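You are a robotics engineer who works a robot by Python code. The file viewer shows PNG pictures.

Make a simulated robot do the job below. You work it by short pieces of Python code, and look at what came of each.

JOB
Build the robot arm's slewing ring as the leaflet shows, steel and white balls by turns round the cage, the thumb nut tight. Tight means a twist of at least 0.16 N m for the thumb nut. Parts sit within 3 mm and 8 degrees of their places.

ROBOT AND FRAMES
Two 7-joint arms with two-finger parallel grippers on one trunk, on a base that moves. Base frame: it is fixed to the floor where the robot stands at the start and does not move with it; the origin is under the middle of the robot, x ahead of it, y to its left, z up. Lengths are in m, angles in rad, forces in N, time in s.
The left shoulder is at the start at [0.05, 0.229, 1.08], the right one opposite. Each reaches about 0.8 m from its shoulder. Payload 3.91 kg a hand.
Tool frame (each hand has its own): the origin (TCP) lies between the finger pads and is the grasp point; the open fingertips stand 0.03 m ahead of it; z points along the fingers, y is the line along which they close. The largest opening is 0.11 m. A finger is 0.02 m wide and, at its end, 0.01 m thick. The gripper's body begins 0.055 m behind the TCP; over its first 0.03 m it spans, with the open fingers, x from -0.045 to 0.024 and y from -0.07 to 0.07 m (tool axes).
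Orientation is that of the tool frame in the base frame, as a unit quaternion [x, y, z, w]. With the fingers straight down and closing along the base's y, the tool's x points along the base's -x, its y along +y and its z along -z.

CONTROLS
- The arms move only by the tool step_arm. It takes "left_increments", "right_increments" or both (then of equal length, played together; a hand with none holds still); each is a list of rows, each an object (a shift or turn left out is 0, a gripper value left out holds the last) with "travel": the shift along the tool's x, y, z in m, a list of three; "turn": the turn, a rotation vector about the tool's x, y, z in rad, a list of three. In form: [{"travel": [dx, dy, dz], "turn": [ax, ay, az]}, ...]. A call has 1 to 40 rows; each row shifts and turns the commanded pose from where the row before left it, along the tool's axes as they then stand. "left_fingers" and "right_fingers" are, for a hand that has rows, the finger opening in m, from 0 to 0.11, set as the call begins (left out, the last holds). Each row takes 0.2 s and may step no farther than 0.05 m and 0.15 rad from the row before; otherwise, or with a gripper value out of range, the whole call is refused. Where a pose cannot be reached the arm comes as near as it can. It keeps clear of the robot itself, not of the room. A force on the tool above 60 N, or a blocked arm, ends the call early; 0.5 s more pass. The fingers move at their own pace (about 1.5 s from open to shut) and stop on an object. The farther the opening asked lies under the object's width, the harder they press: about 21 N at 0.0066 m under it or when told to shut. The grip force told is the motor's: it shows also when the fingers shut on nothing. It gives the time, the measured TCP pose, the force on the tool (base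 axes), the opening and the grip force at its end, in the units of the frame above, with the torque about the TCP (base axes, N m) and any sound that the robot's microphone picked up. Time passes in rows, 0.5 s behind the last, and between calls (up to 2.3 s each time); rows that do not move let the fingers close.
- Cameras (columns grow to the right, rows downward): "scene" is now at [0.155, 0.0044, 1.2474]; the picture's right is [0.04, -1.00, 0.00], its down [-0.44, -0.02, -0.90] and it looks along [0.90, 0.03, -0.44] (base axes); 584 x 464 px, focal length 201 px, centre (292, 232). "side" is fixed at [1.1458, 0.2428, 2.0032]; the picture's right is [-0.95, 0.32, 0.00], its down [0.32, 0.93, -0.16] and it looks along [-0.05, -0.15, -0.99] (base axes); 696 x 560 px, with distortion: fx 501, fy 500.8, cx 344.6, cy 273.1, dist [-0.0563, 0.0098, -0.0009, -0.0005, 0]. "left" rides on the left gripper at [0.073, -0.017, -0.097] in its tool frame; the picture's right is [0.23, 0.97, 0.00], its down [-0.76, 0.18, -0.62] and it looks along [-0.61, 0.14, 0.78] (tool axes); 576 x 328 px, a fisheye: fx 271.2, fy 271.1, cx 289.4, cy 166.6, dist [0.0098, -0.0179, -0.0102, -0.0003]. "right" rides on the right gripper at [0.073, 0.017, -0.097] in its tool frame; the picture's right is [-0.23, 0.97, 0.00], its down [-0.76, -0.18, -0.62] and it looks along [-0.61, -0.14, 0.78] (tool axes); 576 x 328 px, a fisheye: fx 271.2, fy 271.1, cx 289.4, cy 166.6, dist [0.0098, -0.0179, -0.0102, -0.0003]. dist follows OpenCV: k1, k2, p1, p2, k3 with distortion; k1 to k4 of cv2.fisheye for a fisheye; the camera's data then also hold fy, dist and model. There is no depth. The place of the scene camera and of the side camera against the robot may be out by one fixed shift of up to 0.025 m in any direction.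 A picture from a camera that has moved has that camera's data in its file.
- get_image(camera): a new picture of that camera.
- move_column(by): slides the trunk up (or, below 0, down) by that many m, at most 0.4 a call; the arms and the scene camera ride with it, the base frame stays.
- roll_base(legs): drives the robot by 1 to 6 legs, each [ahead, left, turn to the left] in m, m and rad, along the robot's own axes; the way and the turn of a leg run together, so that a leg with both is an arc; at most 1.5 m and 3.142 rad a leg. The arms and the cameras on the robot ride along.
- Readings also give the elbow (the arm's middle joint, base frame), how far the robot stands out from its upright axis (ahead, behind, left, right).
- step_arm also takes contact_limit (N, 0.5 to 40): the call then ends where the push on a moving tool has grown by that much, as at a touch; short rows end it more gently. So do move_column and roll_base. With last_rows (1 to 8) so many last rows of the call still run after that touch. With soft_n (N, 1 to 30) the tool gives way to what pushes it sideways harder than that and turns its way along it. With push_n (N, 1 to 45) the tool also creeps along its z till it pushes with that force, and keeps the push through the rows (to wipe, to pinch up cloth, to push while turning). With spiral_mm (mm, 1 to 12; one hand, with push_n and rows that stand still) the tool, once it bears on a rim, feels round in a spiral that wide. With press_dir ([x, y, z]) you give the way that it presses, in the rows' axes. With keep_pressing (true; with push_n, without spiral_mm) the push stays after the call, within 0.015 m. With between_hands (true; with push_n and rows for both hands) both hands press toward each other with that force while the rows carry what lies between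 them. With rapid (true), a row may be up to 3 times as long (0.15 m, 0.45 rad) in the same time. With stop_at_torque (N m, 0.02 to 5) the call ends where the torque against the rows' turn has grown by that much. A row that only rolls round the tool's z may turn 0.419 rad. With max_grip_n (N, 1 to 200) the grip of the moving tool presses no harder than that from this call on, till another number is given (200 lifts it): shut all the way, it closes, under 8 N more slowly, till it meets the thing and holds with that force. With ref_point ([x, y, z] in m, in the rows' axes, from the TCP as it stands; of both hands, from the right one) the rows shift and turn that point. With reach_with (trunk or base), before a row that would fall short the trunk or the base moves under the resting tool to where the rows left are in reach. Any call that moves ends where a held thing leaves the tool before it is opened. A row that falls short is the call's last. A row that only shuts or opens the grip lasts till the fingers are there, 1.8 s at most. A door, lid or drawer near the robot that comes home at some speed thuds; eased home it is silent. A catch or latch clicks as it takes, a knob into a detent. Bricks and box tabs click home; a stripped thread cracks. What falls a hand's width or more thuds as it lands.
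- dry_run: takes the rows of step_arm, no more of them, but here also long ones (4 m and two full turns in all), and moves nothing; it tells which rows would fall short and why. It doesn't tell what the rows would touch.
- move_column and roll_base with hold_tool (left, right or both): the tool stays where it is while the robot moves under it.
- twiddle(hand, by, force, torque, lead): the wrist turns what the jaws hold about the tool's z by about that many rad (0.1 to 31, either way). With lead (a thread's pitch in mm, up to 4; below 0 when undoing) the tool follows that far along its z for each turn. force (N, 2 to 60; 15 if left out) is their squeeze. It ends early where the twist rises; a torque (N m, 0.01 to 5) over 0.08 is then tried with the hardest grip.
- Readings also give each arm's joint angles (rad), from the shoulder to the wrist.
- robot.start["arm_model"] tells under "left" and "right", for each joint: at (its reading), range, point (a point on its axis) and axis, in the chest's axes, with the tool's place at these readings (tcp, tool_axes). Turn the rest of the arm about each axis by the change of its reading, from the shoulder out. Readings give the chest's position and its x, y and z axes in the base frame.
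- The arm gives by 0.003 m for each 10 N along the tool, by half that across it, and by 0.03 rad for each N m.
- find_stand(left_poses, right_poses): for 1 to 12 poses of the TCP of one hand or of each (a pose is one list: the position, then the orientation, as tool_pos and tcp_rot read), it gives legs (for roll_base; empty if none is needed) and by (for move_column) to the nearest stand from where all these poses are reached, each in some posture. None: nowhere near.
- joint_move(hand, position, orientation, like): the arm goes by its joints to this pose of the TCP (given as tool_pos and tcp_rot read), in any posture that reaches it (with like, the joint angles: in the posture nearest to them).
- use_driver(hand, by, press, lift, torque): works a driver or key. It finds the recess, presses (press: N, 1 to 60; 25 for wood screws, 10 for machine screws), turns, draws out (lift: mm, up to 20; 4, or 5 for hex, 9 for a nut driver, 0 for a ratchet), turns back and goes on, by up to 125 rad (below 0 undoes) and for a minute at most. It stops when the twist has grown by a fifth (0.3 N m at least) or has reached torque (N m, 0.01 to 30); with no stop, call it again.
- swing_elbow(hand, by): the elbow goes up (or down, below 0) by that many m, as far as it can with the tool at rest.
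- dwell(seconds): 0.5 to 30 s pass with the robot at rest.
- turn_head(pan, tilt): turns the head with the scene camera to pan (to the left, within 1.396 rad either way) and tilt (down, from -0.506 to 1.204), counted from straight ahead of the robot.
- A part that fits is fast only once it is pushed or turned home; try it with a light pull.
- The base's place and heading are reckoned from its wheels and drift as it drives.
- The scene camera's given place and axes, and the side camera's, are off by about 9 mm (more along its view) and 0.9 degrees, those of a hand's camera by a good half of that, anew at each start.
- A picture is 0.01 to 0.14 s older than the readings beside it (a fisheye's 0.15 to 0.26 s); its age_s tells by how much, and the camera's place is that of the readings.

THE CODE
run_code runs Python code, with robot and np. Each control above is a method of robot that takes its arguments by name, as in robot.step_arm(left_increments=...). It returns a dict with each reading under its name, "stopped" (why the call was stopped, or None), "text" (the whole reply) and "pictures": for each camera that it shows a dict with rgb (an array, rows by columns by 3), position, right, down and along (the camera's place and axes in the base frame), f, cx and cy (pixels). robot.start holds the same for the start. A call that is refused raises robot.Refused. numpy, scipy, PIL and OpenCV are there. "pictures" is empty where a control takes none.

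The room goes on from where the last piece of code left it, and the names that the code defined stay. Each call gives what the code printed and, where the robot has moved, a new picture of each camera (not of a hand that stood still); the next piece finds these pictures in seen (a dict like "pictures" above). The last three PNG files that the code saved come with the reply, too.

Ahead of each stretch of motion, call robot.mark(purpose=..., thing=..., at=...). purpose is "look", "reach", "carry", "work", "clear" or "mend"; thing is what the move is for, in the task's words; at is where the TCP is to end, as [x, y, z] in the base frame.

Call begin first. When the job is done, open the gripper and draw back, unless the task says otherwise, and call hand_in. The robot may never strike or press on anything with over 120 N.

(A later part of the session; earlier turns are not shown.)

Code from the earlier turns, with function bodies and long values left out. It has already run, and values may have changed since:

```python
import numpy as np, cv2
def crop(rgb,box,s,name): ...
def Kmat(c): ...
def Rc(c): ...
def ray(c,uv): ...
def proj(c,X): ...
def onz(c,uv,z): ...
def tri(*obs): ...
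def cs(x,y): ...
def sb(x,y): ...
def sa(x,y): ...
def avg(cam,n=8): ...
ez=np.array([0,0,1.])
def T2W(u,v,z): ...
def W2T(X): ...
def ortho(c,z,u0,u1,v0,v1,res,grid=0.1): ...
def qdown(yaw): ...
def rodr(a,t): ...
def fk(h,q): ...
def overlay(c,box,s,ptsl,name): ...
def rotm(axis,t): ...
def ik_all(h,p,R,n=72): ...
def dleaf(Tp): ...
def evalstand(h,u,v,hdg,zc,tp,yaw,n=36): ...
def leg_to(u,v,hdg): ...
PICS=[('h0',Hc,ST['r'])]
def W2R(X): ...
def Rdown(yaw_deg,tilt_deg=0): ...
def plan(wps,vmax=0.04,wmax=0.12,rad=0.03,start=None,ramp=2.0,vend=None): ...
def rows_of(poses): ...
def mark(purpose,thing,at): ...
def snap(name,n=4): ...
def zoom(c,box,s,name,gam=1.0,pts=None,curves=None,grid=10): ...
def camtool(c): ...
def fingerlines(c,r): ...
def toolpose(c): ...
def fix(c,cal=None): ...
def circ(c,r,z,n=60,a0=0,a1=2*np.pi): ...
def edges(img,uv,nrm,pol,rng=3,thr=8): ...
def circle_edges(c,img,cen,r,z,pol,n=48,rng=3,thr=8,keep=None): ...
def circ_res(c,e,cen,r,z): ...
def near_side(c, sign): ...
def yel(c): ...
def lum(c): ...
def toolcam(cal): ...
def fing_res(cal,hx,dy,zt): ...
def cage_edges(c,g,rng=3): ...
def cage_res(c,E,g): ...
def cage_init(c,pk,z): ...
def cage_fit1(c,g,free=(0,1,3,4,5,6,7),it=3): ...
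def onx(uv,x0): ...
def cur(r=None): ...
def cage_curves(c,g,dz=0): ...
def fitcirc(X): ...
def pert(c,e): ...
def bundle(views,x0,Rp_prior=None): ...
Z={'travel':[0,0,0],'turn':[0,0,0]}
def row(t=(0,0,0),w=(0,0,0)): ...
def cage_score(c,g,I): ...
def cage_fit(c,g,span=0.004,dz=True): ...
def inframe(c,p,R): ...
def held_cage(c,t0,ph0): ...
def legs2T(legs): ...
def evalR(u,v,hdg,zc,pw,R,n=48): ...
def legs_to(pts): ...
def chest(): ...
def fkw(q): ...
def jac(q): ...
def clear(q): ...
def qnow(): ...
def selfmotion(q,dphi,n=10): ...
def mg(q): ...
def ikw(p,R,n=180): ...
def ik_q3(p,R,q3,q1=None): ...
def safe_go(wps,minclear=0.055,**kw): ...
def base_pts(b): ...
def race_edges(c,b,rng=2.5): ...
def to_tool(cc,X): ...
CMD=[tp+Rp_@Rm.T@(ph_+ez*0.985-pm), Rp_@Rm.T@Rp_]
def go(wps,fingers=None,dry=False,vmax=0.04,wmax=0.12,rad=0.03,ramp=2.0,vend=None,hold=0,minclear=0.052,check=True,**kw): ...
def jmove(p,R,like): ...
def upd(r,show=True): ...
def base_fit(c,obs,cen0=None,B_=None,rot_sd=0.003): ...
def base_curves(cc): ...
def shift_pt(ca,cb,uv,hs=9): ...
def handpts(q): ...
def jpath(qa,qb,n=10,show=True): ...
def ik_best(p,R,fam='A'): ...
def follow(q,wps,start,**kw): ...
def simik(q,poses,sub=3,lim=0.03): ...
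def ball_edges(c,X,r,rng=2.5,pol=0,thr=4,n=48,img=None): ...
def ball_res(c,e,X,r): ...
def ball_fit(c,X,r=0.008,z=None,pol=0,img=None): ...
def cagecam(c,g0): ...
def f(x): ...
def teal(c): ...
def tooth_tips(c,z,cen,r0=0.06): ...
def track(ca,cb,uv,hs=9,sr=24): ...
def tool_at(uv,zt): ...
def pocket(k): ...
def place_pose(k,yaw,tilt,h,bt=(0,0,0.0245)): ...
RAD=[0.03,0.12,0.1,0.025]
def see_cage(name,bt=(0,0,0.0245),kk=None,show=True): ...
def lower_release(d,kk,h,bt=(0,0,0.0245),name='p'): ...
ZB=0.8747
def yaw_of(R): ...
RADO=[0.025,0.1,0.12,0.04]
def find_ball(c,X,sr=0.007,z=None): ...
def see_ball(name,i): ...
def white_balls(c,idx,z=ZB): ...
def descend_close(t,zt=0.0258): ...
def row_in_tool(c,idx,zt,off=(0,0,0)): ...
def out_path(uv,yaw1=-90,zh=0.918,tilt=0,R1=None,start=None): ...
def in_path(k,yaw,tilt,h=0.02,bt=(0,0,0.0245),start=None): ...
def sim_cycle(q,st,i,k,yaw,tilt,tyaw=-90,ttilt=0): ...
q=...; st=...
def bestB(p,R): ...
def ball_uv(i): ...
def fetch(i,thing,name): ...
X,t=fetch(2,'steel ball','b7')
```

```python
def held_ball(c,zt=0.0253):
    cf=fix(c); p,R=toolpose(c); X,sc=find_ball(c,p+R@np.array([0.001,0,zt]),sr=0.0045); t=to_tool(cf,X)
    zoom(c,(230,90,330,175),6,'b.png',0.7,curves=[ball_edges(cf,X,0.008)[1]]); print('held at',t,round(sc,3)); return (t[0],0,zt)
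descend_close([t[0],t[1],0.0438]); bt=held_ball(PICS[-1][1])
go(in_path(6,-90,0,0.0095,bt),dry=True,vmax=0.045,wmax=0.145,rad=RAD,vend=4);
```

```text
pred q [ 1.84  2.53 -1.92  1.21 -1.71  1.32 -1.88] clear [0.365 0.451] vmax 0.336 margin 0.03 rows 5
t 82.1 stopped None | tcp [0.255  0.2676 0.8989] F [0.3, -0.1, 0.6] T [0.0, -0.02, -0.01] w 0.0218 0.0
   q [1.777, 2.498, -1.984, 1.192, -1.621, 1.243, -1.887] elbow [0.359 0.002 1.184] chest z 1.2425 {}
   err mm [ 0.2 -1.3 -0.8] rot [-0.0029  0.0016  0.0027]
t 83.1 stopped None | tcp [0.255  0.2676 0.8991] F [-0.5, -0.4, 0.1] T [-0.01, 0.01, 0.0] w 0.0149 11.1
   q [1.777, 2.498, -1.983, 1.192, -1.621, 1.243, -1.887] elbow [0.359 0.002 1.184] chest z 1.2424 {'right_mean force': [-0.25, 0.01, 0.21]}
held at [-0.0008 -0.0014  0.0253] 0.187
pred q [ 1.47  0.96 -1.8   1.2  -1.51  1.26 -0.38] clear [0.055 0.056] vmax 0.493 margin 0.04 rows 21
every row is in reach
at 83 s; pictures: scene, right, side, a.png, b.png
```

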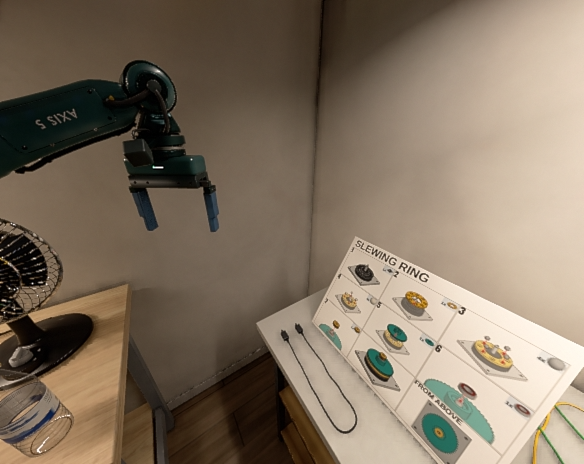

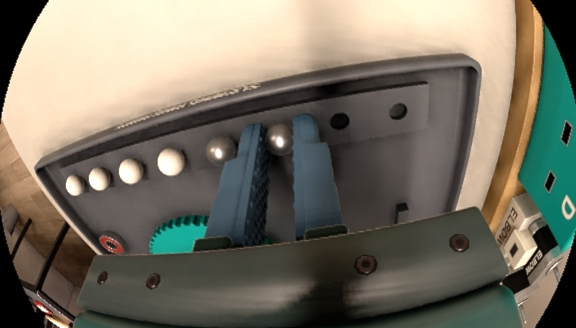

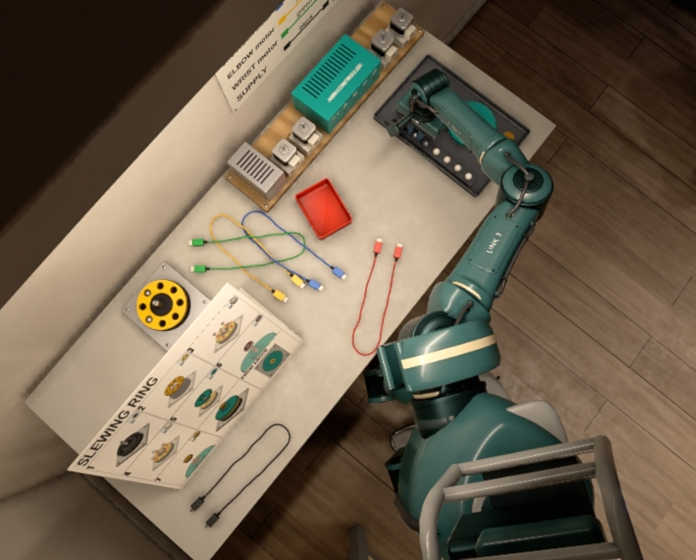

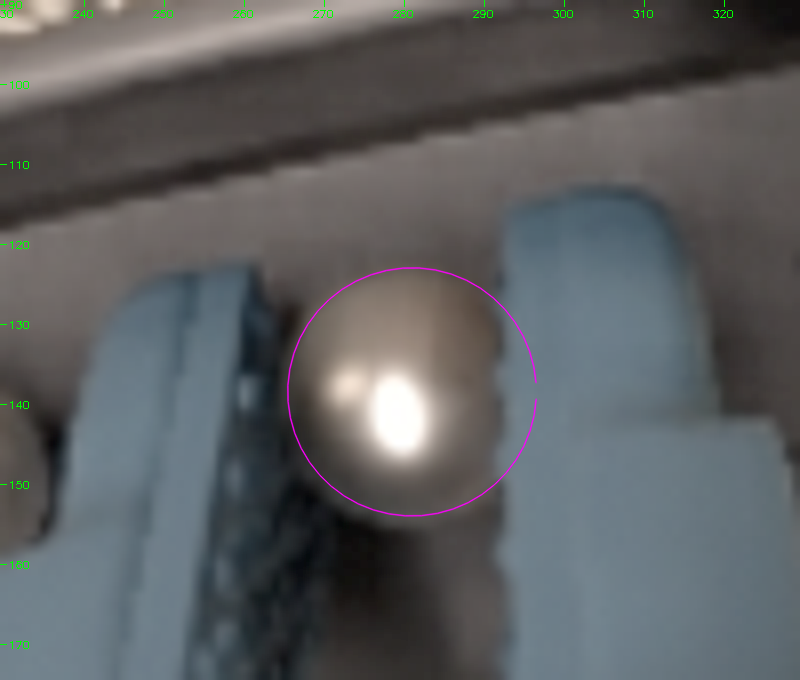

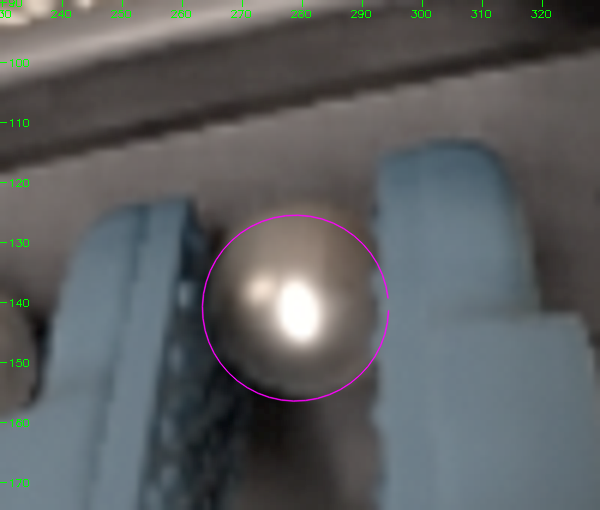

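```python
def finish_place(k,bt,h,name):
    d,g=see_cage(name,bt,kk=k)
    if np.hypot(*d[:2])<0.0022 and -d[2]<h+0.003:
        mark('clear','ball',CMD[0]+ez*0.05); upd(robot.step_arm(right_increments=[Z],right_fingers=0.0215)); return True
    if np.hypot(*d[:2])<0.007: return lower_release(d*[0.8,0.8,1],k,min(h,-d[2]),bt)
def place(k,yaw,tilt,bt,thing,name,h=0.009):
    mark('carry',thing,place_pose(k,yaw,tilt,h,bt)[0])
    go(in_path(k,yaw,tilt,h,bt),vmax=0.045,wmax=0.145,rad=RAD,vend=4.5,hold=2,minclear=0.053)
    return finish_place(k,bt,h,name)
CC=T2W(0.938,0.452,0)
place(6,-90,0,(0,0,0.025),'steel ball','p3')
```

```text
pred q [ 1.47  0.96 -1.8   1.2  -1.51  1.26 -0.39] clear [0.054 0.056] vmax 0.493 margin 0.04 rows 23
t 87.8 stopped None | tcp [0.9379 0.41   0.937 ] F [0.0, -0.6, -0.3] T [0.03, 0.02, 0.0] w 0.0149 10.5
   q [1.388, 0.967, -1.651, 1.204, -1.588, 1.318, -0.38] elbow [0.674 0.284 1.205] chest z 1.2377 {'right_mean force': [0.08, 0.09, -0.42]}
   err mm [1.1 0.4 1. ] rot [-0.0023 -0.0007  0.0021]
cage [0.9388 0.4519 0.902 ] phase 1.2 res 0.33 n 173 pocket-ball (u,v,z) mm [ -0.4  -0.5 -10.5]
t 88.4 stopped None | tcp [0.9377 0.4101 0.9371] F [-1.0, -0.2, 0.8] T [0.05, 0.01, -0.02] w 0.0219 0.1
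   q [1.388, 0.967, -1.651, 1.204, -1.587, 1.318, -0.382] elbow [0.674 0.284 1.205] chest z 1.2377 {'right_mean force': [-0.1, -0.08, -0.23]}
at 88 s; pictures: scene, right, side, a.png
```

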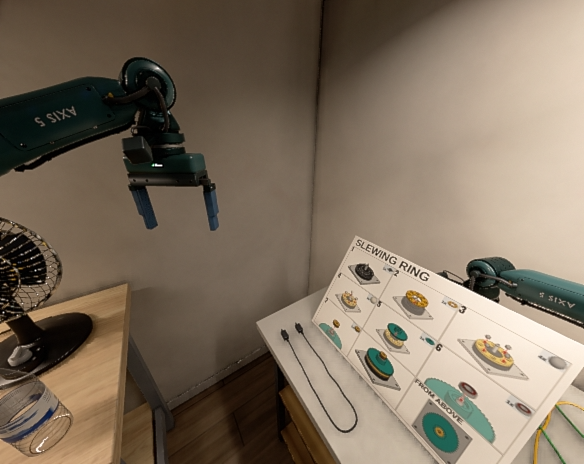

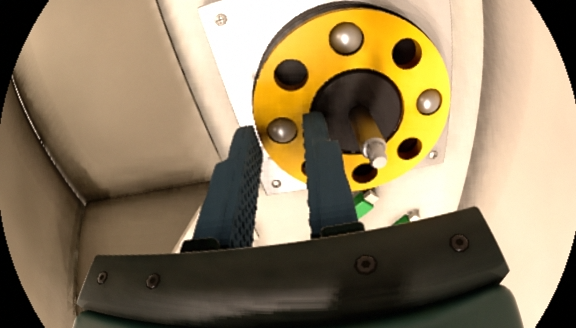

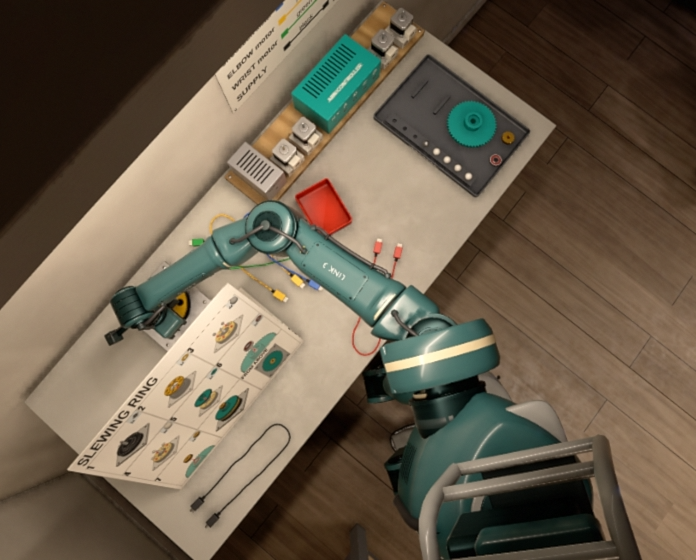

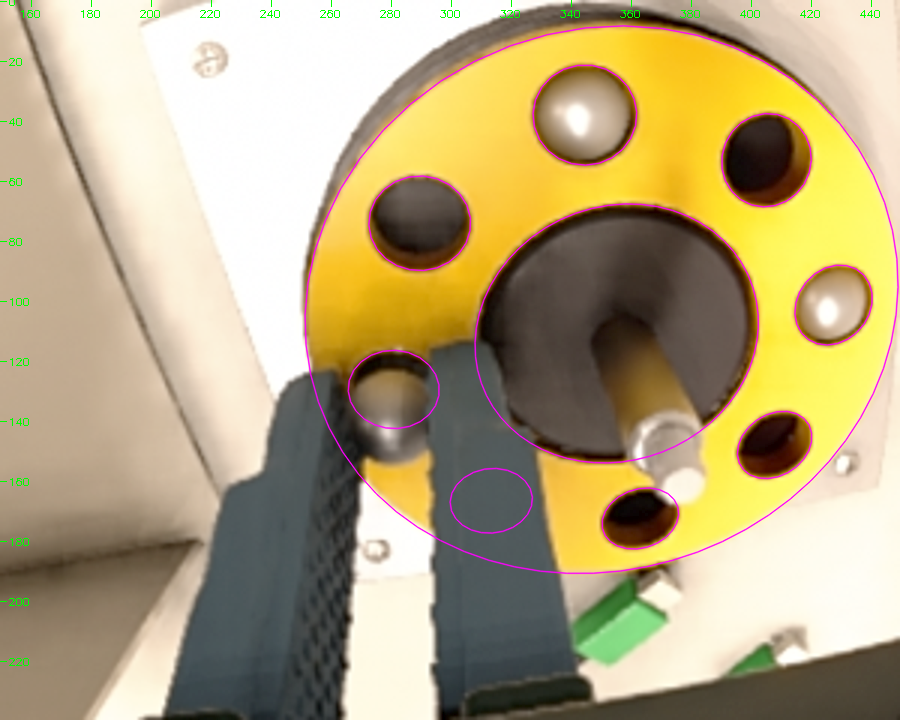

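```python
print(clear(qnow()))
X,t=fetch(3,'steel ball','b8')
if abs(t[0])<0.004 and abs(t[1])<0.003:
    descend_close([t[0]*0.5,t[1]*0.8,t[2]-0.0005]); bt=held_ball(PICS[-1][1])
    go(in_path(4,-90,0,0.009,bt),dry=True,vmax=0.045,wmax=0.145,rad=RAD,vend=4);
```

```text
(np.float64(0.047093330242677506), np.float64(0.07378955500125169), np.float64(0.4794305359866826))
pred q [ 1.45  2.52 -2.08  1.34 -1.32  1.04 -1.89] clear [0.056 0.056] vmax 0.493 margin 0.03 rows 22
t 92.9 stopped None | tcp [0.2541 0.2336 0.918 ] F [-0.3, -0.3, 0.2] T [-0.02, -0.02, -0.01] w 0.0219 0.0
   q [1.396, 2.496, -2.11, 1.349, -1.246, 0.986, -1.909] elbow [0.355 0.001 1.269] chest z 1.2385 {'right_mean force': [-0.14, 0.5, 0.04]}
   err mm [-0.9  0.7  1.3] rot [-0.0021  0.0028  0.0027]
ball [0.2526 0.2335 0.8747] score 0.183 in tool [-0.0013  0.0002  0.0446] cmd [0.2545 0.2344 0.918 ] fk [0.2545 0.2337 0.9199]
pred q [ 1.45  2.47 -2.16  1.31 -1.26  0.96 -1.91] clear [0.365 0.451] vmax 0.305 margin 0.08 rows 5
t 94.4 stopped None | tcp [0.2542 0.2344 0.8994] F [-0.3, 0.4, -0.8] T [-0.03, 0.0, -0.03] w 0.0219 0.1
   q [1.422, 2.447, -2.197, 1.302, -1.206, 0.923, -1.93] elbow [0.36  0.014 1.265] chest z 1.2418 {}
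   err mm [ 1.7 -0.6  0.2] rot [-0.0015  0.001   0.003 ]
t 95.4 stopped None | tcp [0.2541 0.2342 0.8995] F [-0.3, 0.8, -0.9] T [0.0, 0.01, 0.02] w 0.0144 10.7
   q [1.422, 2.447, -2.197, 1.302, -1.206, 0.923, -1.93] elbow [0.356 0.011 1.264] chest z 1.2418 {'right_mean force': [-0.33, 0.24, 0.3]}
held at [-0.0013 -0.0012  0.0253] 0.183
pred q [ 1.06  0.97 -1.08  1.07 -1.84  1.49 -0.58] clear [0.06  0.077] vmax 0.523 margin 0.07 rows 20
every row is in reach
at 95 s; pictures: scene, right, side, a.png, b.png
```

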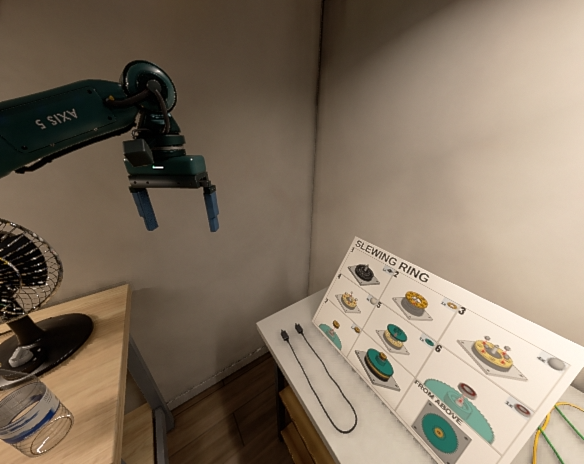

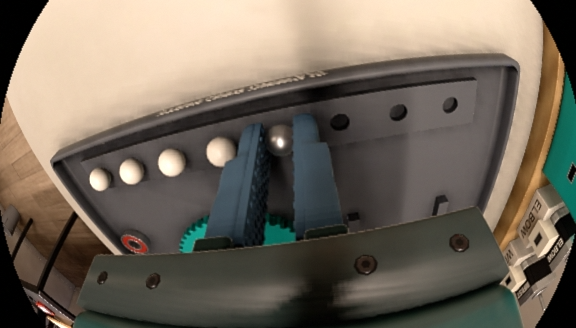

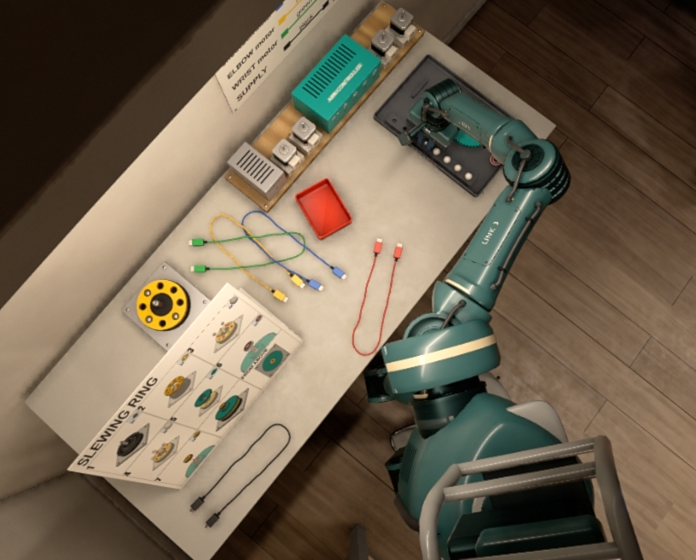

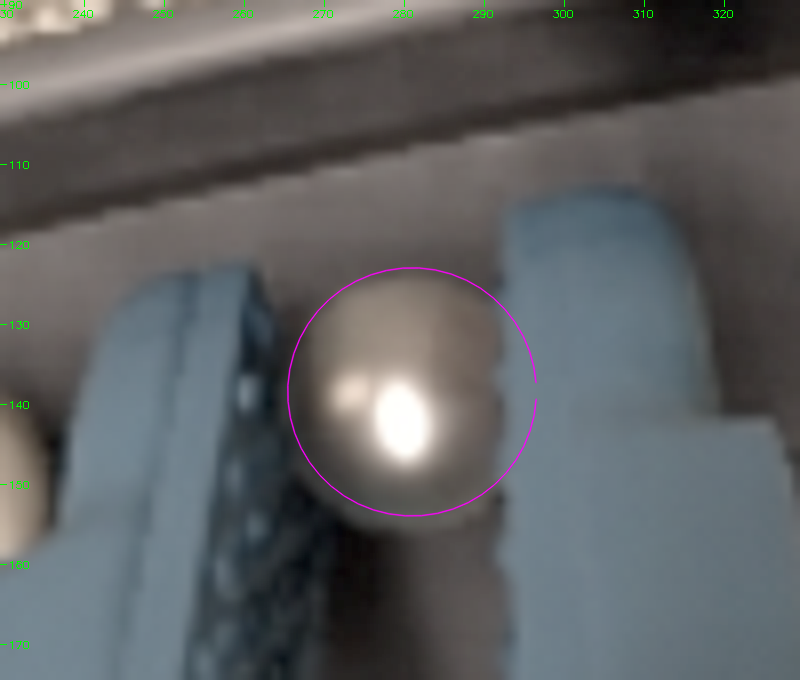

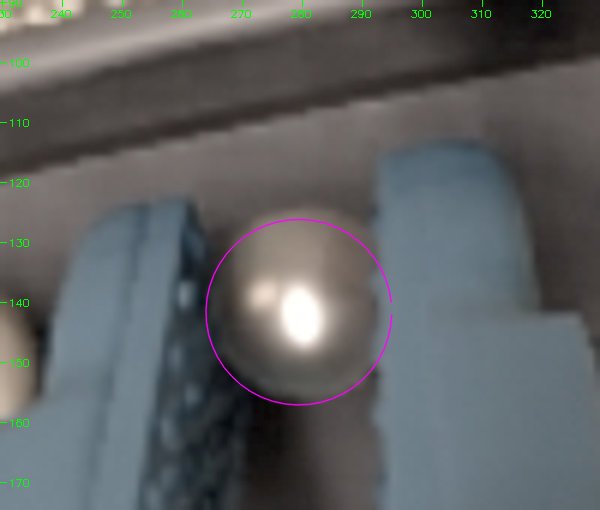

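```python
place(4,-90,5,(-0.0005,0,0.025),'steel ball','p4',h=0.009); print(clear(qnow()))
```

```text
pred q [ 1.03  1.03 -1.08  1.13 -1.77  1.4  -0.59] clear [0.072 0.078] vmax 0.523 margin 0.07 rows 22
t 99.9 stopped None | tcp [0.8937 0.4515 0.9338] F [0.5, 0.3, -0.4] T [0.0, 0.03, -0.02] w 0.0144 10.5
   q [0.949, 1.011, -0.946, 1.136, -1.841, 1.438, -0.597] elbow [0.641 0.27  1.147] chest z 1.2418 {'right_mean force': [0.18, -0.09, -0.73]}
   err mm [-0.6  0.9 -1.5] rot [-0.0026  0.0025  0.0033]
cage [0.938  0.4519 0.9027] phase 1.4 res 0.27 n 126 pocket-ball (u,v,z) mm [ 0.2  1.1 -7.3]
t 100.7 stopped None | tcp [0.8937 0.4515 0.9338] F [-0.2, 0.9, -0.2] T [0.0, 0.02, -0.01] w 0.0216 0.0
   q [0.949, 1.012, -0.946, 1.136, -1.841, 1.438, -0.597] elbow [0.641 0.27  1.147] chest z 1.2418 {'right_mean force': [0.22, -0.13, -0.18]}
(np.float64(0.06994266767854493), np.float64(0.111025085503692), np.float64(0.5215068828935622))
at 101 s; pictures: scene, right, side, a.png
```

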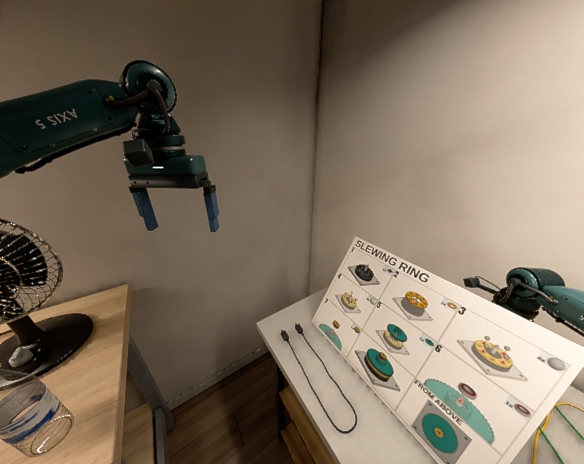

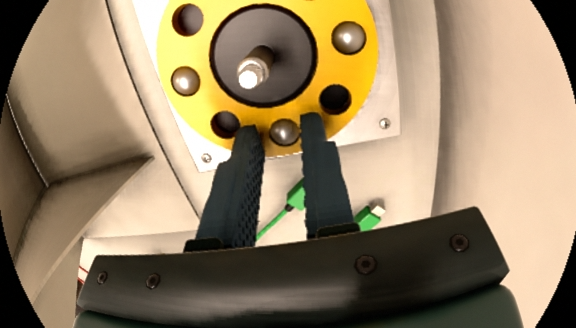

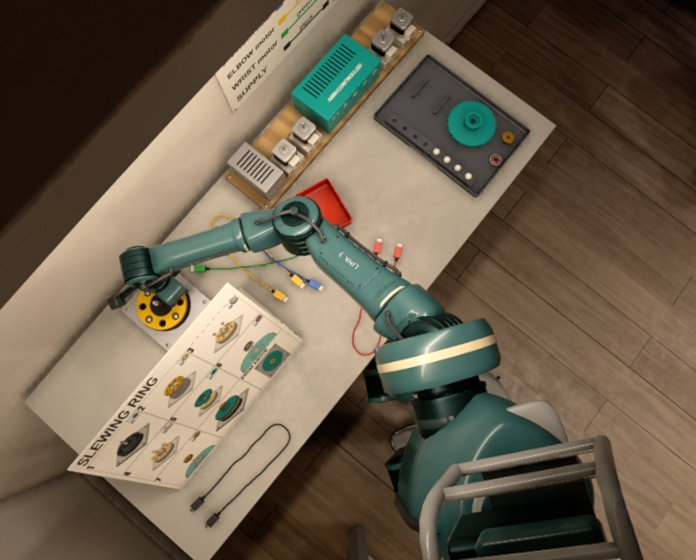

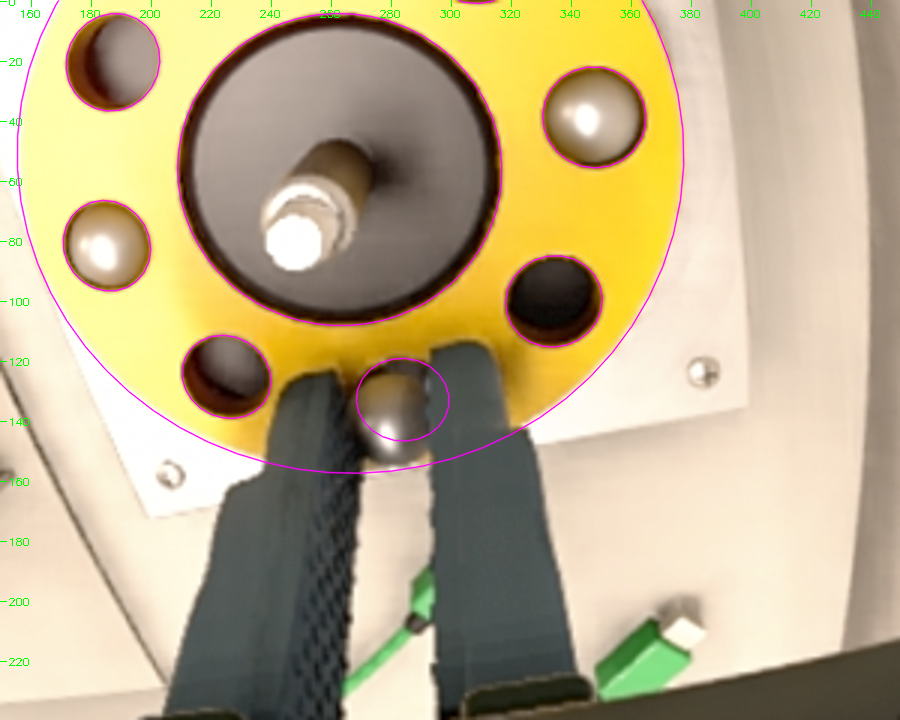

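```python
def ball_uv(i): return (0.254,0.3304-0.0321*i)
X,t=fetch(4,'white ball','b9')
if abs(t[0])<0.004 and abs(t[1])<0.003:
    descend_close([t[0]*0.5,t[1]*0.8,t[2]-0.0005]); bt=held_ball(PICS[-1][1])
    for k,tl in ((3,10),(5,10),(5,14),(7,14),(1,14)):
        print(k,tl,end=' '); go(in_path(k,-90,tl,0.009,bt),dry=True,vmax=0.045,wmax=0.145,rad=RAD,vend=4);
```

```text
pred q [ 1.27  2.51 -2.21  1.43 -1.1   0.84 -1.97] clear [0.072 0.077] vmax 0.523 margin 0.03 rows 22
t 105.4 stopped None | tcp [0.2544 0.2041 0.9174] F [0.5, 0.1, -0.2] T [-0.01, 0.03, -0.05] w 0.0216 0.2
   q [1.18, 2.454, -2.257, 1.428, -0.955, 0.763, -2.035] elbow [0.366 0.018 1.318] chest z 1.2415 {'right_mean force': [-0.16, 0.04, 0.24]}
   err mm [ 0.7 -0.3 -0.2] rot [-0.0021  0.0039  0.0049]
ball [0.2524 0.2019 0.8747] score 0.2 in tool [-0.0018 -0.0008  0.0431] cmd [0.254 0.202 0.918] fk [0.2546 0.2033 0.9184]
pred q [ 1.23  2.44 -2.31  1.4  -0.96  0.74 -2.04] clear [0.365 0.451] vmax 0.272 margin 0.11 rows 5
t 106.9 stopped None | tcp [0.2536 0.2023 0.9005] F [0.0, 0.3, 0.0] T [-0.01, -0.04, -0.01] w 0.0216 0.1
   q [1.23, 2.431, -2.306, 1.395, -0.962, 0.742, -2.042] elbow [0.364 0.023 1.304] chest z 1.2415 {}
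   err mm [ 0.7 -0.9  0.6] rot [-0.0004  0.0044  0.0037]
t 107.9 stopped None | tcp [0.2535 0.2027 0.9006] F [0.6, -0.1, 0.3] T [-0.01, -0.01, 0.01] w 0.0148 10.7
   q [1.23, 2.431, -2.304, 1.393, -0.962, 0.744, -2.042] elbow [0.364 0.023 1.304] chest z 1.2415 {'right_mean force': [-0.07, -0.25, -0.07]}
held at [ 0.0017 -0.001   0.0253] 0.2
3 10 pred q [ 0.86  0.87 -0.59  0.96 -2.03  1.5  -0.77] clear [0.07  0.086] vmax 0.552 margin 0.07 rows 21
every row is in reach
5 10 pred q [ 0.67  0.98 -0.55  1.32 -1.97  1.5  -0.54] clear [0.061 0.059] vmax 0.496 margin 0.07 rows 21
every row is in reach
5 14 pred q [ 0.63  1.02 -0.55  1.35 -1.9   1.41 -0.55] clear [0.069 0.059] vmax 0.496 margin 0.07 rows 21
every row is in reach
7 14 pred q [ 0.79  0.85 -0.61  1.21 -2.01  1.45 -0.54] clear [0.036 0.057] vmax 0.496 margin 0.07 rows 22
every row is in reach
1 14 pred q [ 0.98  0.75 -0.64  0.8  -2.04  1.43 -0.79] clear [0.036 0.085] vmax 0.551 margin 0.07 rows 22
every row is in reach
at 108 s; pictures: scene, right, side, a.png, b.png
```

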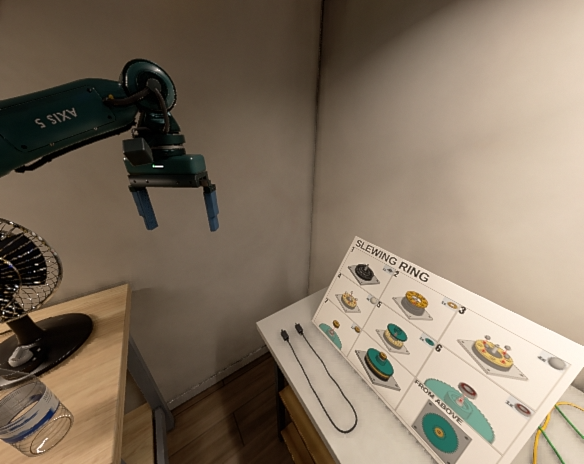

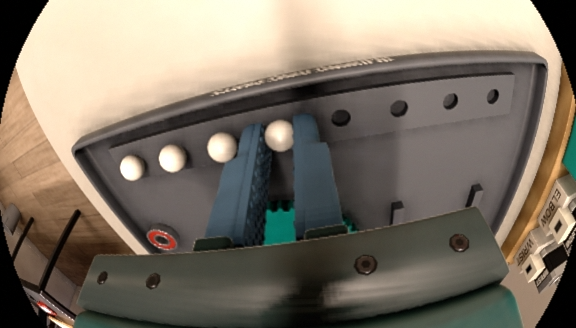

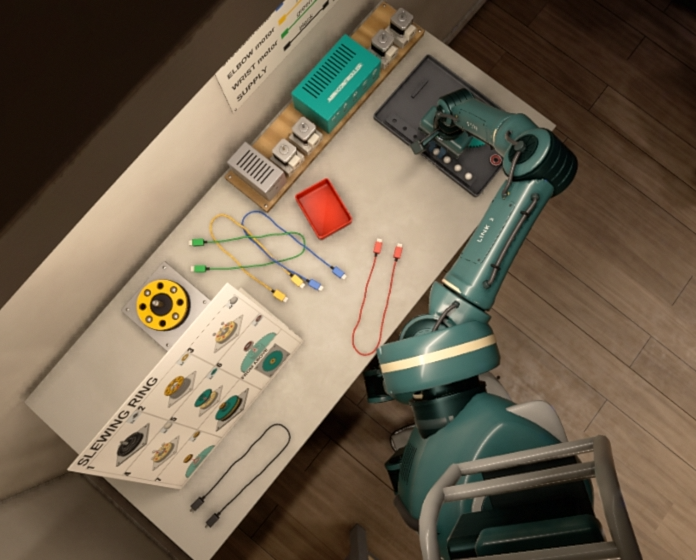

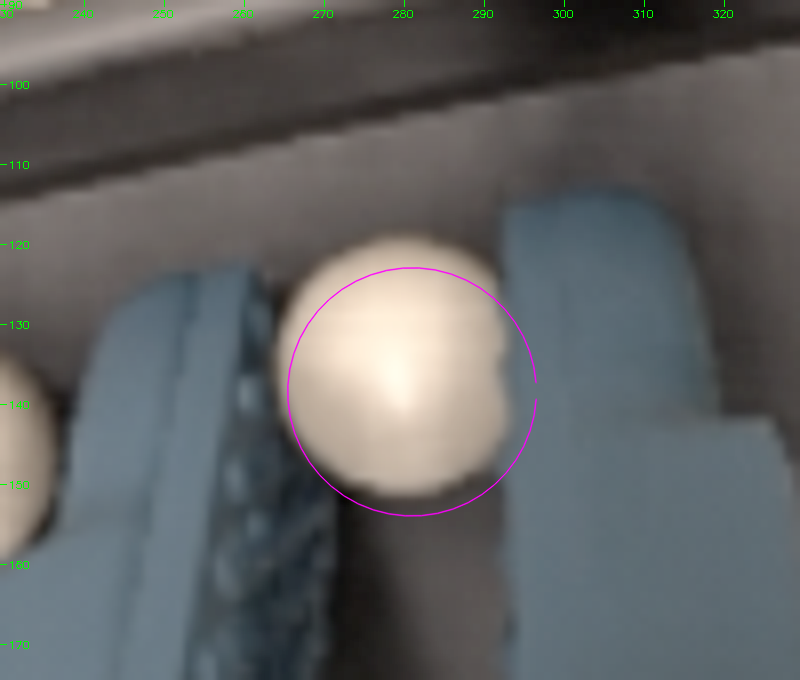

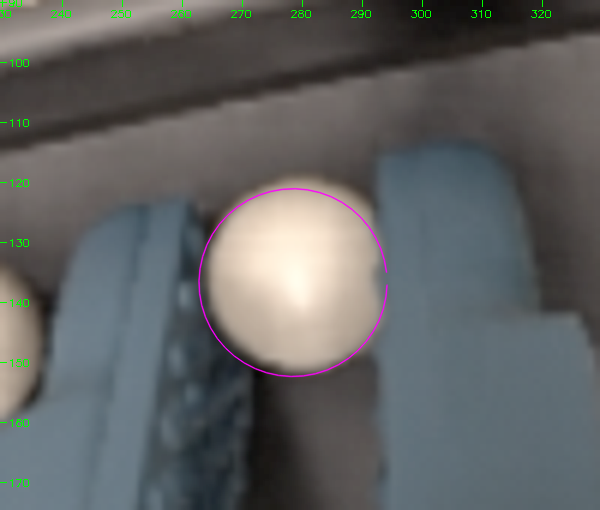

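```python
place(5,-90,12,(0.0022,0,0.0255),'white ball','p5',h=0.0098); print(clear(qnow()))
```

```text
pred q [ 0.65  1.   -0.55  1.34 -1.94  1.46 -0.54] clear [0.065 0.06 ] vmax 0.497 margin 0.07 rows 23
t 112.7 stopped None | tcp [0.8977 0.4222 0.9353] F [0.8, -0.9, 0.3] T [-0.01, -0.02, -0.01] w 0.0148 10.5
   q [0.621, 0.977, -0.471, 1.346, -1.974, 1.499, -0.564] elbow [0.617 0.249 1.098] chest z 1.237 {'right_mean force': [-0.08, -0.01, -0.17]}
   err mm [-1.4 -2.2 -0.7] rot [-0.0008  0.0013  0.0066]
cage [0.9373 0.4529 0.9031] phase 1.6 res 0.19 n 125 pocket-ball (u,v,z) mm [ 1.4  0.  -8.4]
t 113.3 stopped None | tcp [0.8991 0.4231 0.9367] F [0.4, 0.0, 0.0] T [-0.02, 0.0, 0.0] w 0.0214 0.0
   q [0.625, 0.976, -0.471, 1.342, -1.976, 1.501, -0.565] elbow [0.615 0.249 1.1  ] chest z 1.237 {'right_mean force': [-0.15, 0.42, 0.04]}
(np.float64(0.06590878541256986), np.float64(0.08422951166761639), np.float64(0.49361402999367))
at 113 s; pictures: scene, right, side, a.png
```

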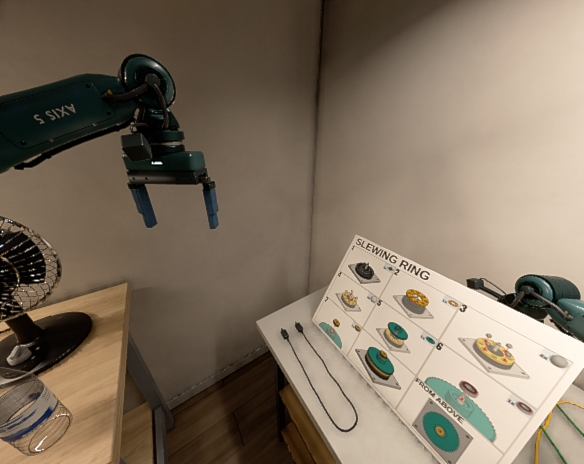

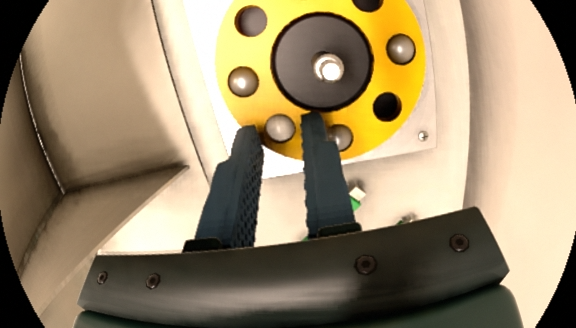

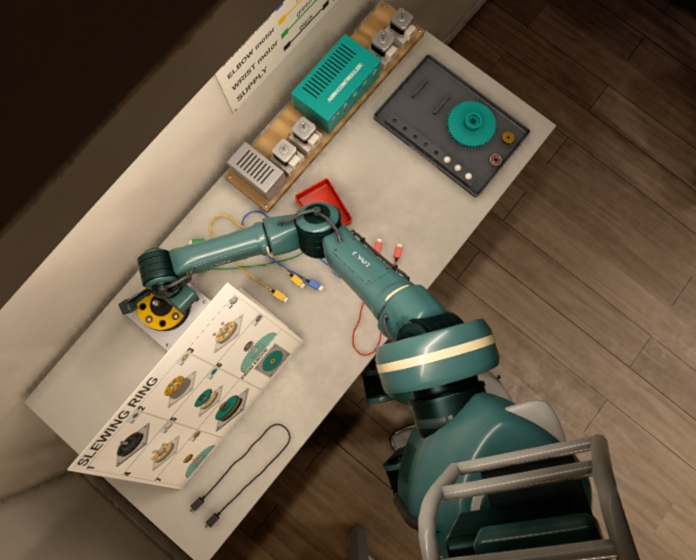

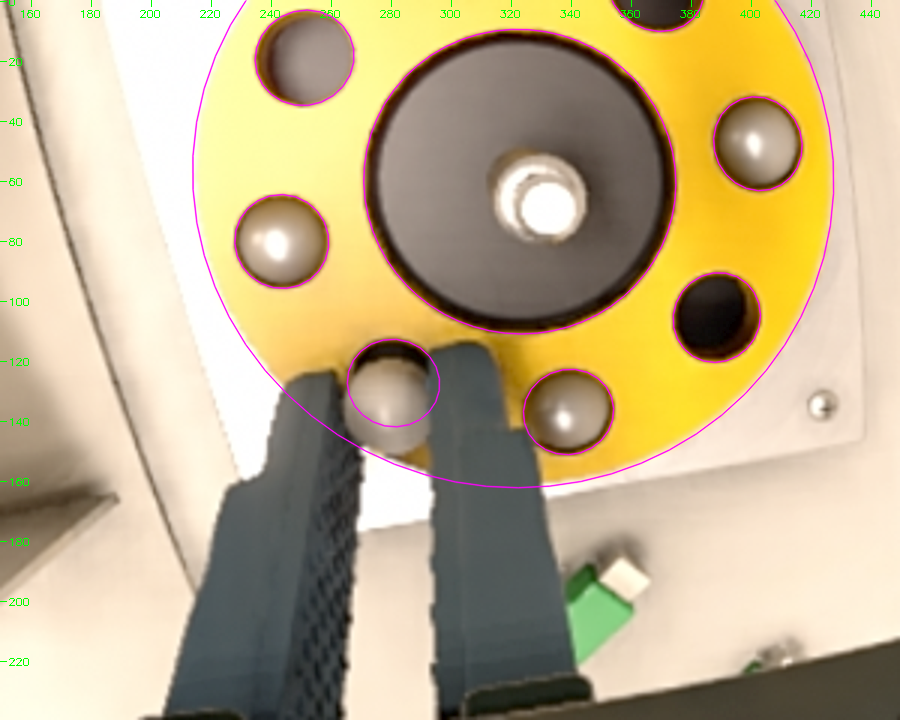

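```python
def held_ball(c,zt=0.0253):
    cf=fix(c); p,R=toolpose(c); X,sc=find_ball(c,p+R@np.array([0.001,0,zt]),sr=0.0045)
    X,r_,m,n=ball_fit(cf,X,z=X[2],pol=-1); t=to_tool(cf,X)
    zoom(c,(230,90,330,175),6,'b.png',0.7,curves=[ball_edges(cf,X,r_)[1]]); print('held at',t,round(r_,4)); return (t[0],0,zt)
X,t=fetch(5,'white ball','b10')
if abs(t[0])<0.004 and abs(t[1])<0.003:
    descend_close([t[0]*0.3,t[1]*0.8,t[2]-0.0005]); bt=held_ball(PICS[-1][1])
    for k,tl in ((3,8),(3,12)):
        print(k,tl,end=' '); go(in_path(k,-90,tl,0.009,bt),dry=True,vmax=0.045,wmax=0.145,rad=RAD,vend=4);
```

```text
pred q [ 1.11  2.5  -2.3   1.51 -0.87  0.69 -2.11] clear [0.063 0.059] vmax 0.497 margin 0.03 rows 22
t 117.8 stopped None | tcp [0.2537 0.1708 0.9176] F [-0.3, 1.3, -0.9] T [0.01, -0.03, 0.01] w 0.0214 0.1
   q [1.059, 2.456, -2.334, 1.497, -0.759, 0.651, -2.18] elbow [0.375 0.021 1.336] chest z 1.2372 {'right_mean force': [0.02, 0.04, -0.25]}
   err mm [ 1.7 -1.6 -0.1] rot [0.0024 0.0023 0.0057]
ball [0.254  0.1692 0.8747] score 0.2 in tool [-0.0006 -0.0028  0.0432] cmd [0.254  0.1699 0.918 ] fk [0.2529 0.1719 0.918 ]
pred q [ 1.1   2.44 -2.38  1.49 -0.77  0.62 -2.18] clear [0.365 0.451] vmax 0.239 margin 0.11 rows 5
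t 119.2 stopped None | tcp [0.2531 0.1685 0.9002] F [-0.1, -1.1, -0.2] T [-0.01, 0.01, 0.0] w 0.0214 0.0
   q [1.103, 2.438, -2.381, 1.478, -0.77, 0.625, -2.18] elbow [0.372 0.024 1.328] chest z 1.2372 {}
   err mm [ 0.2 -1.6 -0.8] rot [0.0021 0.0017 0.0046]
t 120.2 stopped None | tcp [0.2526 0.1686 0.9005] F [-0.5, 0.3, 0.8] T [-0.01, -0.01, -0.01] w 0.0146 12.1
   q [1.105, 2.44, -2.379, 1.478, -0.77, 0.627, -2.182] elbow [0.37  0.021 1.322] chest z 1.2372 {'right_mean force': [0.2, -0.16, 0.36]}
held at [ 0.001  -0.0001  0.0253] 0.008
3 8 pred q [-1.03  1.86  0.61  1.51 -1.26  1.01 -0.55] clear [0.102 0.062] vmax 0.62 margin 0.03 rows 21
every row is in reach
3 12 pred q [-1.12  1.76  0.8   1.54 -1.21  1.08 -0.7 ] clear [0.109 0.045] vmax 0.653 margin 0.03 rows 21
every row is in reach
at 120 s; pictures: scene, right, side, a.png, b.png
```

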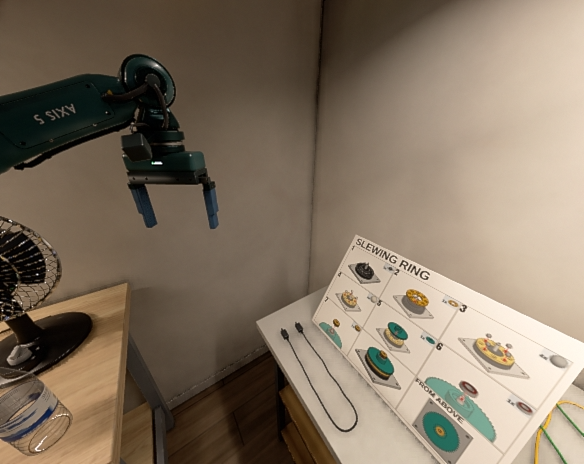

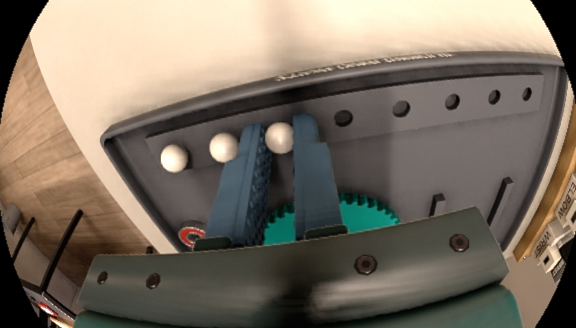

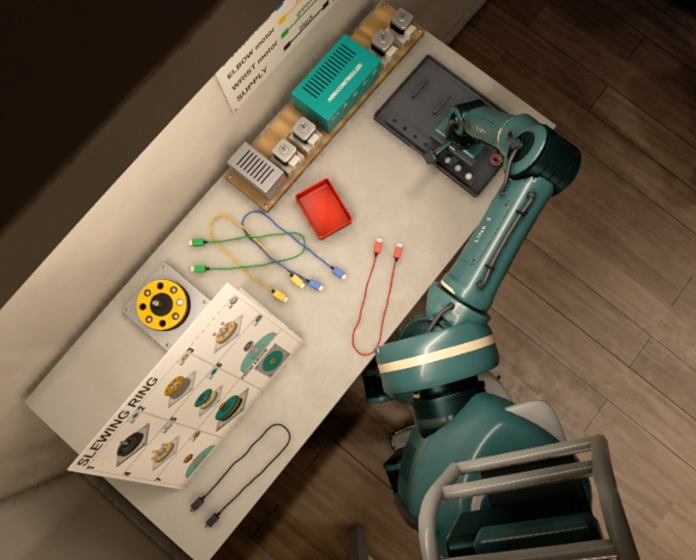

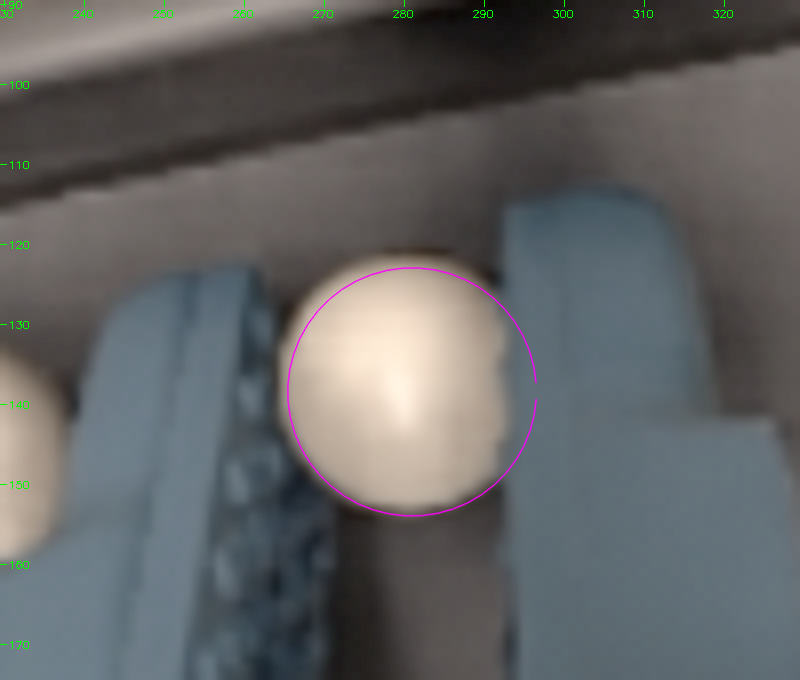

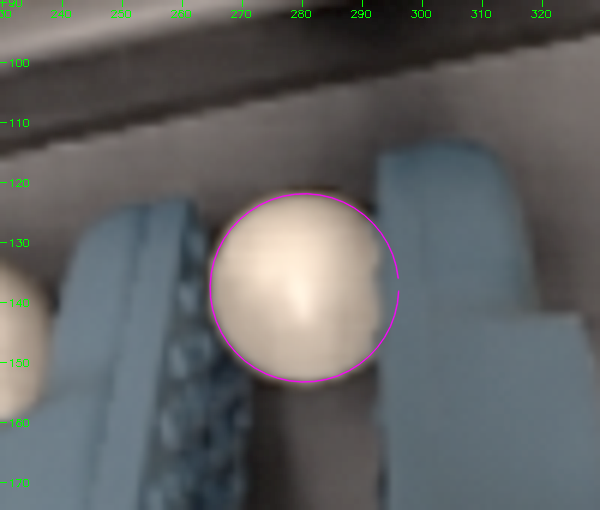

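```python
def split_plan(Aw,Bw,RA,RB,q3=-2.25,lift=0.955,show=True):
    wp=[(np.r_[CMD[0][:2],lift],None),(T2W(0.47,0.33,1.02),None if RA is None else RA),(T2W(*Aw),RA)]
    qs=simik(qnow(),plan(wp,0.045,0.145,[0.03,0.12],tuple(CMD)),2); qb=ik_q3(T2W(*Bw),RB,q3,1.9)
    o=jpath(qs[-1],qb,8,False); print(Aw,qs[-1].round(2),'->',qb.round(2),'min z',o[:,2].min().round(3),'max tilt',o[:,3].max().round(1),'clear',o[:,4:6].min(0).round(3),'vmax',o[:,6].max().round(3))
    return wp,qb
for Aw in ((0.6,0.40,1.04),(0.65,0.42,1.04),(0.69,0.43,1.03),(0.72,0.44,1.03)):
    for Bw in ((0.77,0.45,1.01),(0.80,0.455,1.005)):
        split_plan(Aw,Bw,Rdown(-90),Rdown(-90,5))
```

```text
(0.6, 0.4, 1.04) [ 0.02  2.26 -0.91  1.71 -0.73  0.82 -1.19] -> [ 2.06  1.44 -2.25  1.44 -1.43  1.32 -0.67] min z 0.934 max tilt 17.4 clear [0.158 0.078] vmax 0.52
(0.6, 0.4, 1.04) [ 0.02  2.26 -0.91  1.71 -0.73  0.82 -1.19] -> [ 2.    1.33 -2.25  1.37 -1.37  1.26 -0.65] min z 0.919 max tilt 18.7 clear [0.146 0.082] vmax 0.525
(0.65, 0.42, 1.04) [-0.14  2.23 -0.69  1.64 -0.74  0.87 -1.08] -> [ 2.06  1.44 -2.25  1.44 -1.43  1.32 -0.67] min z 0.942 max tilt 16.4 clear [0.158 0.078] vmax 0.52
(0.65, 0.42, 1.04) [-0.14  2.23 -0.69  1.64 -0.74  0.87 -1.08] -> [ 2.    1.33 -2.25  1.37 -1.37  1.26 -0.65] min z 0.926 max tilt 18.0 clear [0.146 0.082] vmax 0.525
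(0.69, 0.43, 1.03) [-0.3   2.2  -0.51  1.59 -0.76  0.88 -0.99] -> [ 2.06  1.44 -2.25  1.44 -1.43  1.32 -0.67] min z 0.947 max tilt 15.4 clear [0.158 0.078] vmax 0.52
(0.69, 0.43, 1.03) [-0.3   2.2  -0.51  1.59 -0.76  0.88 -0.99] -> [ 2.    1.33 -2.25  1.37 -1.37  1.26 -0.65] min z 0.93 max tilt 17.1 clear [0.146 0.082] vmax 0.525
(0.72, 0.44, 1.03) [-0.42  2.21 -0.37  1.52 -0.75  0.91 -0.95] -> [ 2.06  1.44 -2.25  1.44 -1.43  1.32 -0.67] min z 0.951 max tilt 14.8 clear [0.158 0.078] vmax 0.521
(0.72, 0.44, 1.03) [-0.42  2.21 -0.37  1.52 -0.75  0.91 -0.95] -> [ 2.    1.33 -2.25  1.37 -1.37  1.26 -0.65] min z 0.933 max tilt 16.7 clear [0.146 0.082] vmax 0.525
at 120 s; pictures: none, as the robot has not moved
```

```python
def part1(R=None,A=(0.53,0.385,1.01),lift=0.955):
    return [(np.r_[CMD[0][:2],lift],None),(T2W(0.36,0.5*(W2T(CMD[0])[1]+0.39),1.0),None),(T2W(*A),R)]
def swing_for(q,st,wp2,rad,q3=-2.2):
    best=None
    for dphi in np.arange(0.0,1.5,0.08):
        qq=selfmotion(q,dphi,8) if dphi else q
        if mg(qq)<0.08: continue
        qs=simik(qq,plan(wp2,0.045,0.145,rad,st),2); m=min(mg(x) for x in qs)
        if qs[-1][0]<0.5 or m<0.1: continue
        c=abs(qs[-1][2]-q3)
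        if best is None or c<best[0]: best=(c,qq,qs[-1],fkw(qq)[2][3][2]-fkw(q)[2][3][2],min(clear(x)[0] for x in qs[-8:]))
    print('swing by',round(best[3],3),best[1].round(2),'->',best[2].round(2),'clear',round(best[4],3)); return best[3]
for A in ((0.5,0.38,1.01),(0.56,0.395,1.01)):
    wp=part1(Rdown(-90),A); poses=plan(wp,0.045,0.145,[0.03,0.1],tuple(CMD)); qs=simik(qnow(),poses,2); print(A,qs[-1].round(2),W2T(fkw(qs[-1])[2][3]).round(3))
    for k,tl in ((1,10),(7,5)):
        swing_for(qs[-1],poses[-1],in_path(k,-90,tl,0.009,bt,start=poses[-1])[2:],RAD[2:])
```

```text
(0.5, 0.38, 1.01) [ 0.28  2.22 -1.29  1.67 -0.75  0.78 -1.42] [0.479 0.16  1.404]
swing by -0.248 [ 2.05  2.2  -1.83  1.67 -1.83  1.74 -1.14] -> [ 1.58  0.76 -2.19  0.74 -0.95  1.06 -0.81] clear 0.069
swing by -0.248 [ 2.05  2.2  -1.83  1.67 -1.83  1.74 -1.14] -> [ 1.7   0.83 -2.24  1.1  -1.15  1.03 -0.5 ] clear 0.071
(0.56, 0.395, 1.01) [ 0.12  2.19 -1.06  1.69 -0.79  0.78 -1.24] [0.502 0.181 1.403]
swing by -0.233 [ 2.06  2.07 -1.92  1.69 -1.79  1.69 -0.97] -> [ 1.57  0.77 -2.15  0.74 -0.99  1.07 -0.8 ] clear 0.068
swing by -0.233 [ 2.06  2.07 -1.92  1.69 -1.79  1.69 -0.97] -> [ 1.68  0.85 -2.2   1.1  -1.19  1.05 -0.49] clear 0.069
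at 120 s; pictures: none, as the robot has not moved
```

```python
k,tl=1,10
mark('carry','white ball',place_pose(k,-90,tl,0.009,bt)[0])
go(part1(Rdown(-90),(0.53,0.385,1.01)),vmax=0.045,wmax=0.145,rad=[0.03,0.1],check=False)
by=swing_for(qnow(),tuple(CMD),in_path(k,-90,tl,0.009,bt)[2:],RAD[2:])
upd(robot.swing_elbow(hand='right',by=float(by)))
print((cur()[0]-CMD[0])*1000)
go(in_path(k,-90,tl,0.0095,bt)[2:],dry=True,vmax=0.045,wmax=0.145,rad=RAD[2:],vend=4.5);
```

```text
pred q [ 0.2   2.21 -1.18  1.7  -0.77  0.77 -1.33] clear [0.289 0.192] vmax 0.455 margin 0.06 rows 11
t 122.8 stopped None | tcp [0.53   0.3841 1.0084] F [-0.4, 0.6, 0.0] T [-0.03, 0.0, 0.0] w 0.0146 12.4
   q [0.195, 2.217, -1.187, 1.7, -0.756, 0.763, -1.34] elbow [0.493 0.168 1.406] chest z 1.2369 {}
   err mm [-0.8  1.5 -1.2] rot [0.0016 0.0026 0.0042]
swing by -0.251 [ 2.08  2.15 -1.87  1.7  -1.83  1.74 -1.06] -> [ 1.59  0.76 -2.2   0.74 -0.94  1.06 -0.81] clear 0.069
t 126.0 stopped None | tcp [0.5301 0.3837 1.0082] F [-0.9, 0.3, 0.5] T [-0.02, -0.02, 0.02] w 0.0146 12.9
   q [2.047, 2.149, -1.866, 1.702, -1.808, 1.714, -1.054] elbow [0.399 0.116 1.162] chest z 1.2372 {}
[-0.9024  1.8645 -1.3818]
pred q [ 1.57  0.77 -2.15  0.74 -0.98  1.07 -0.8 ] clear [0.068 0.086] vmax 0.551 margin 0.27 rows 14
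every row is in reach
at 126 s; pictures: scene, right, side
```

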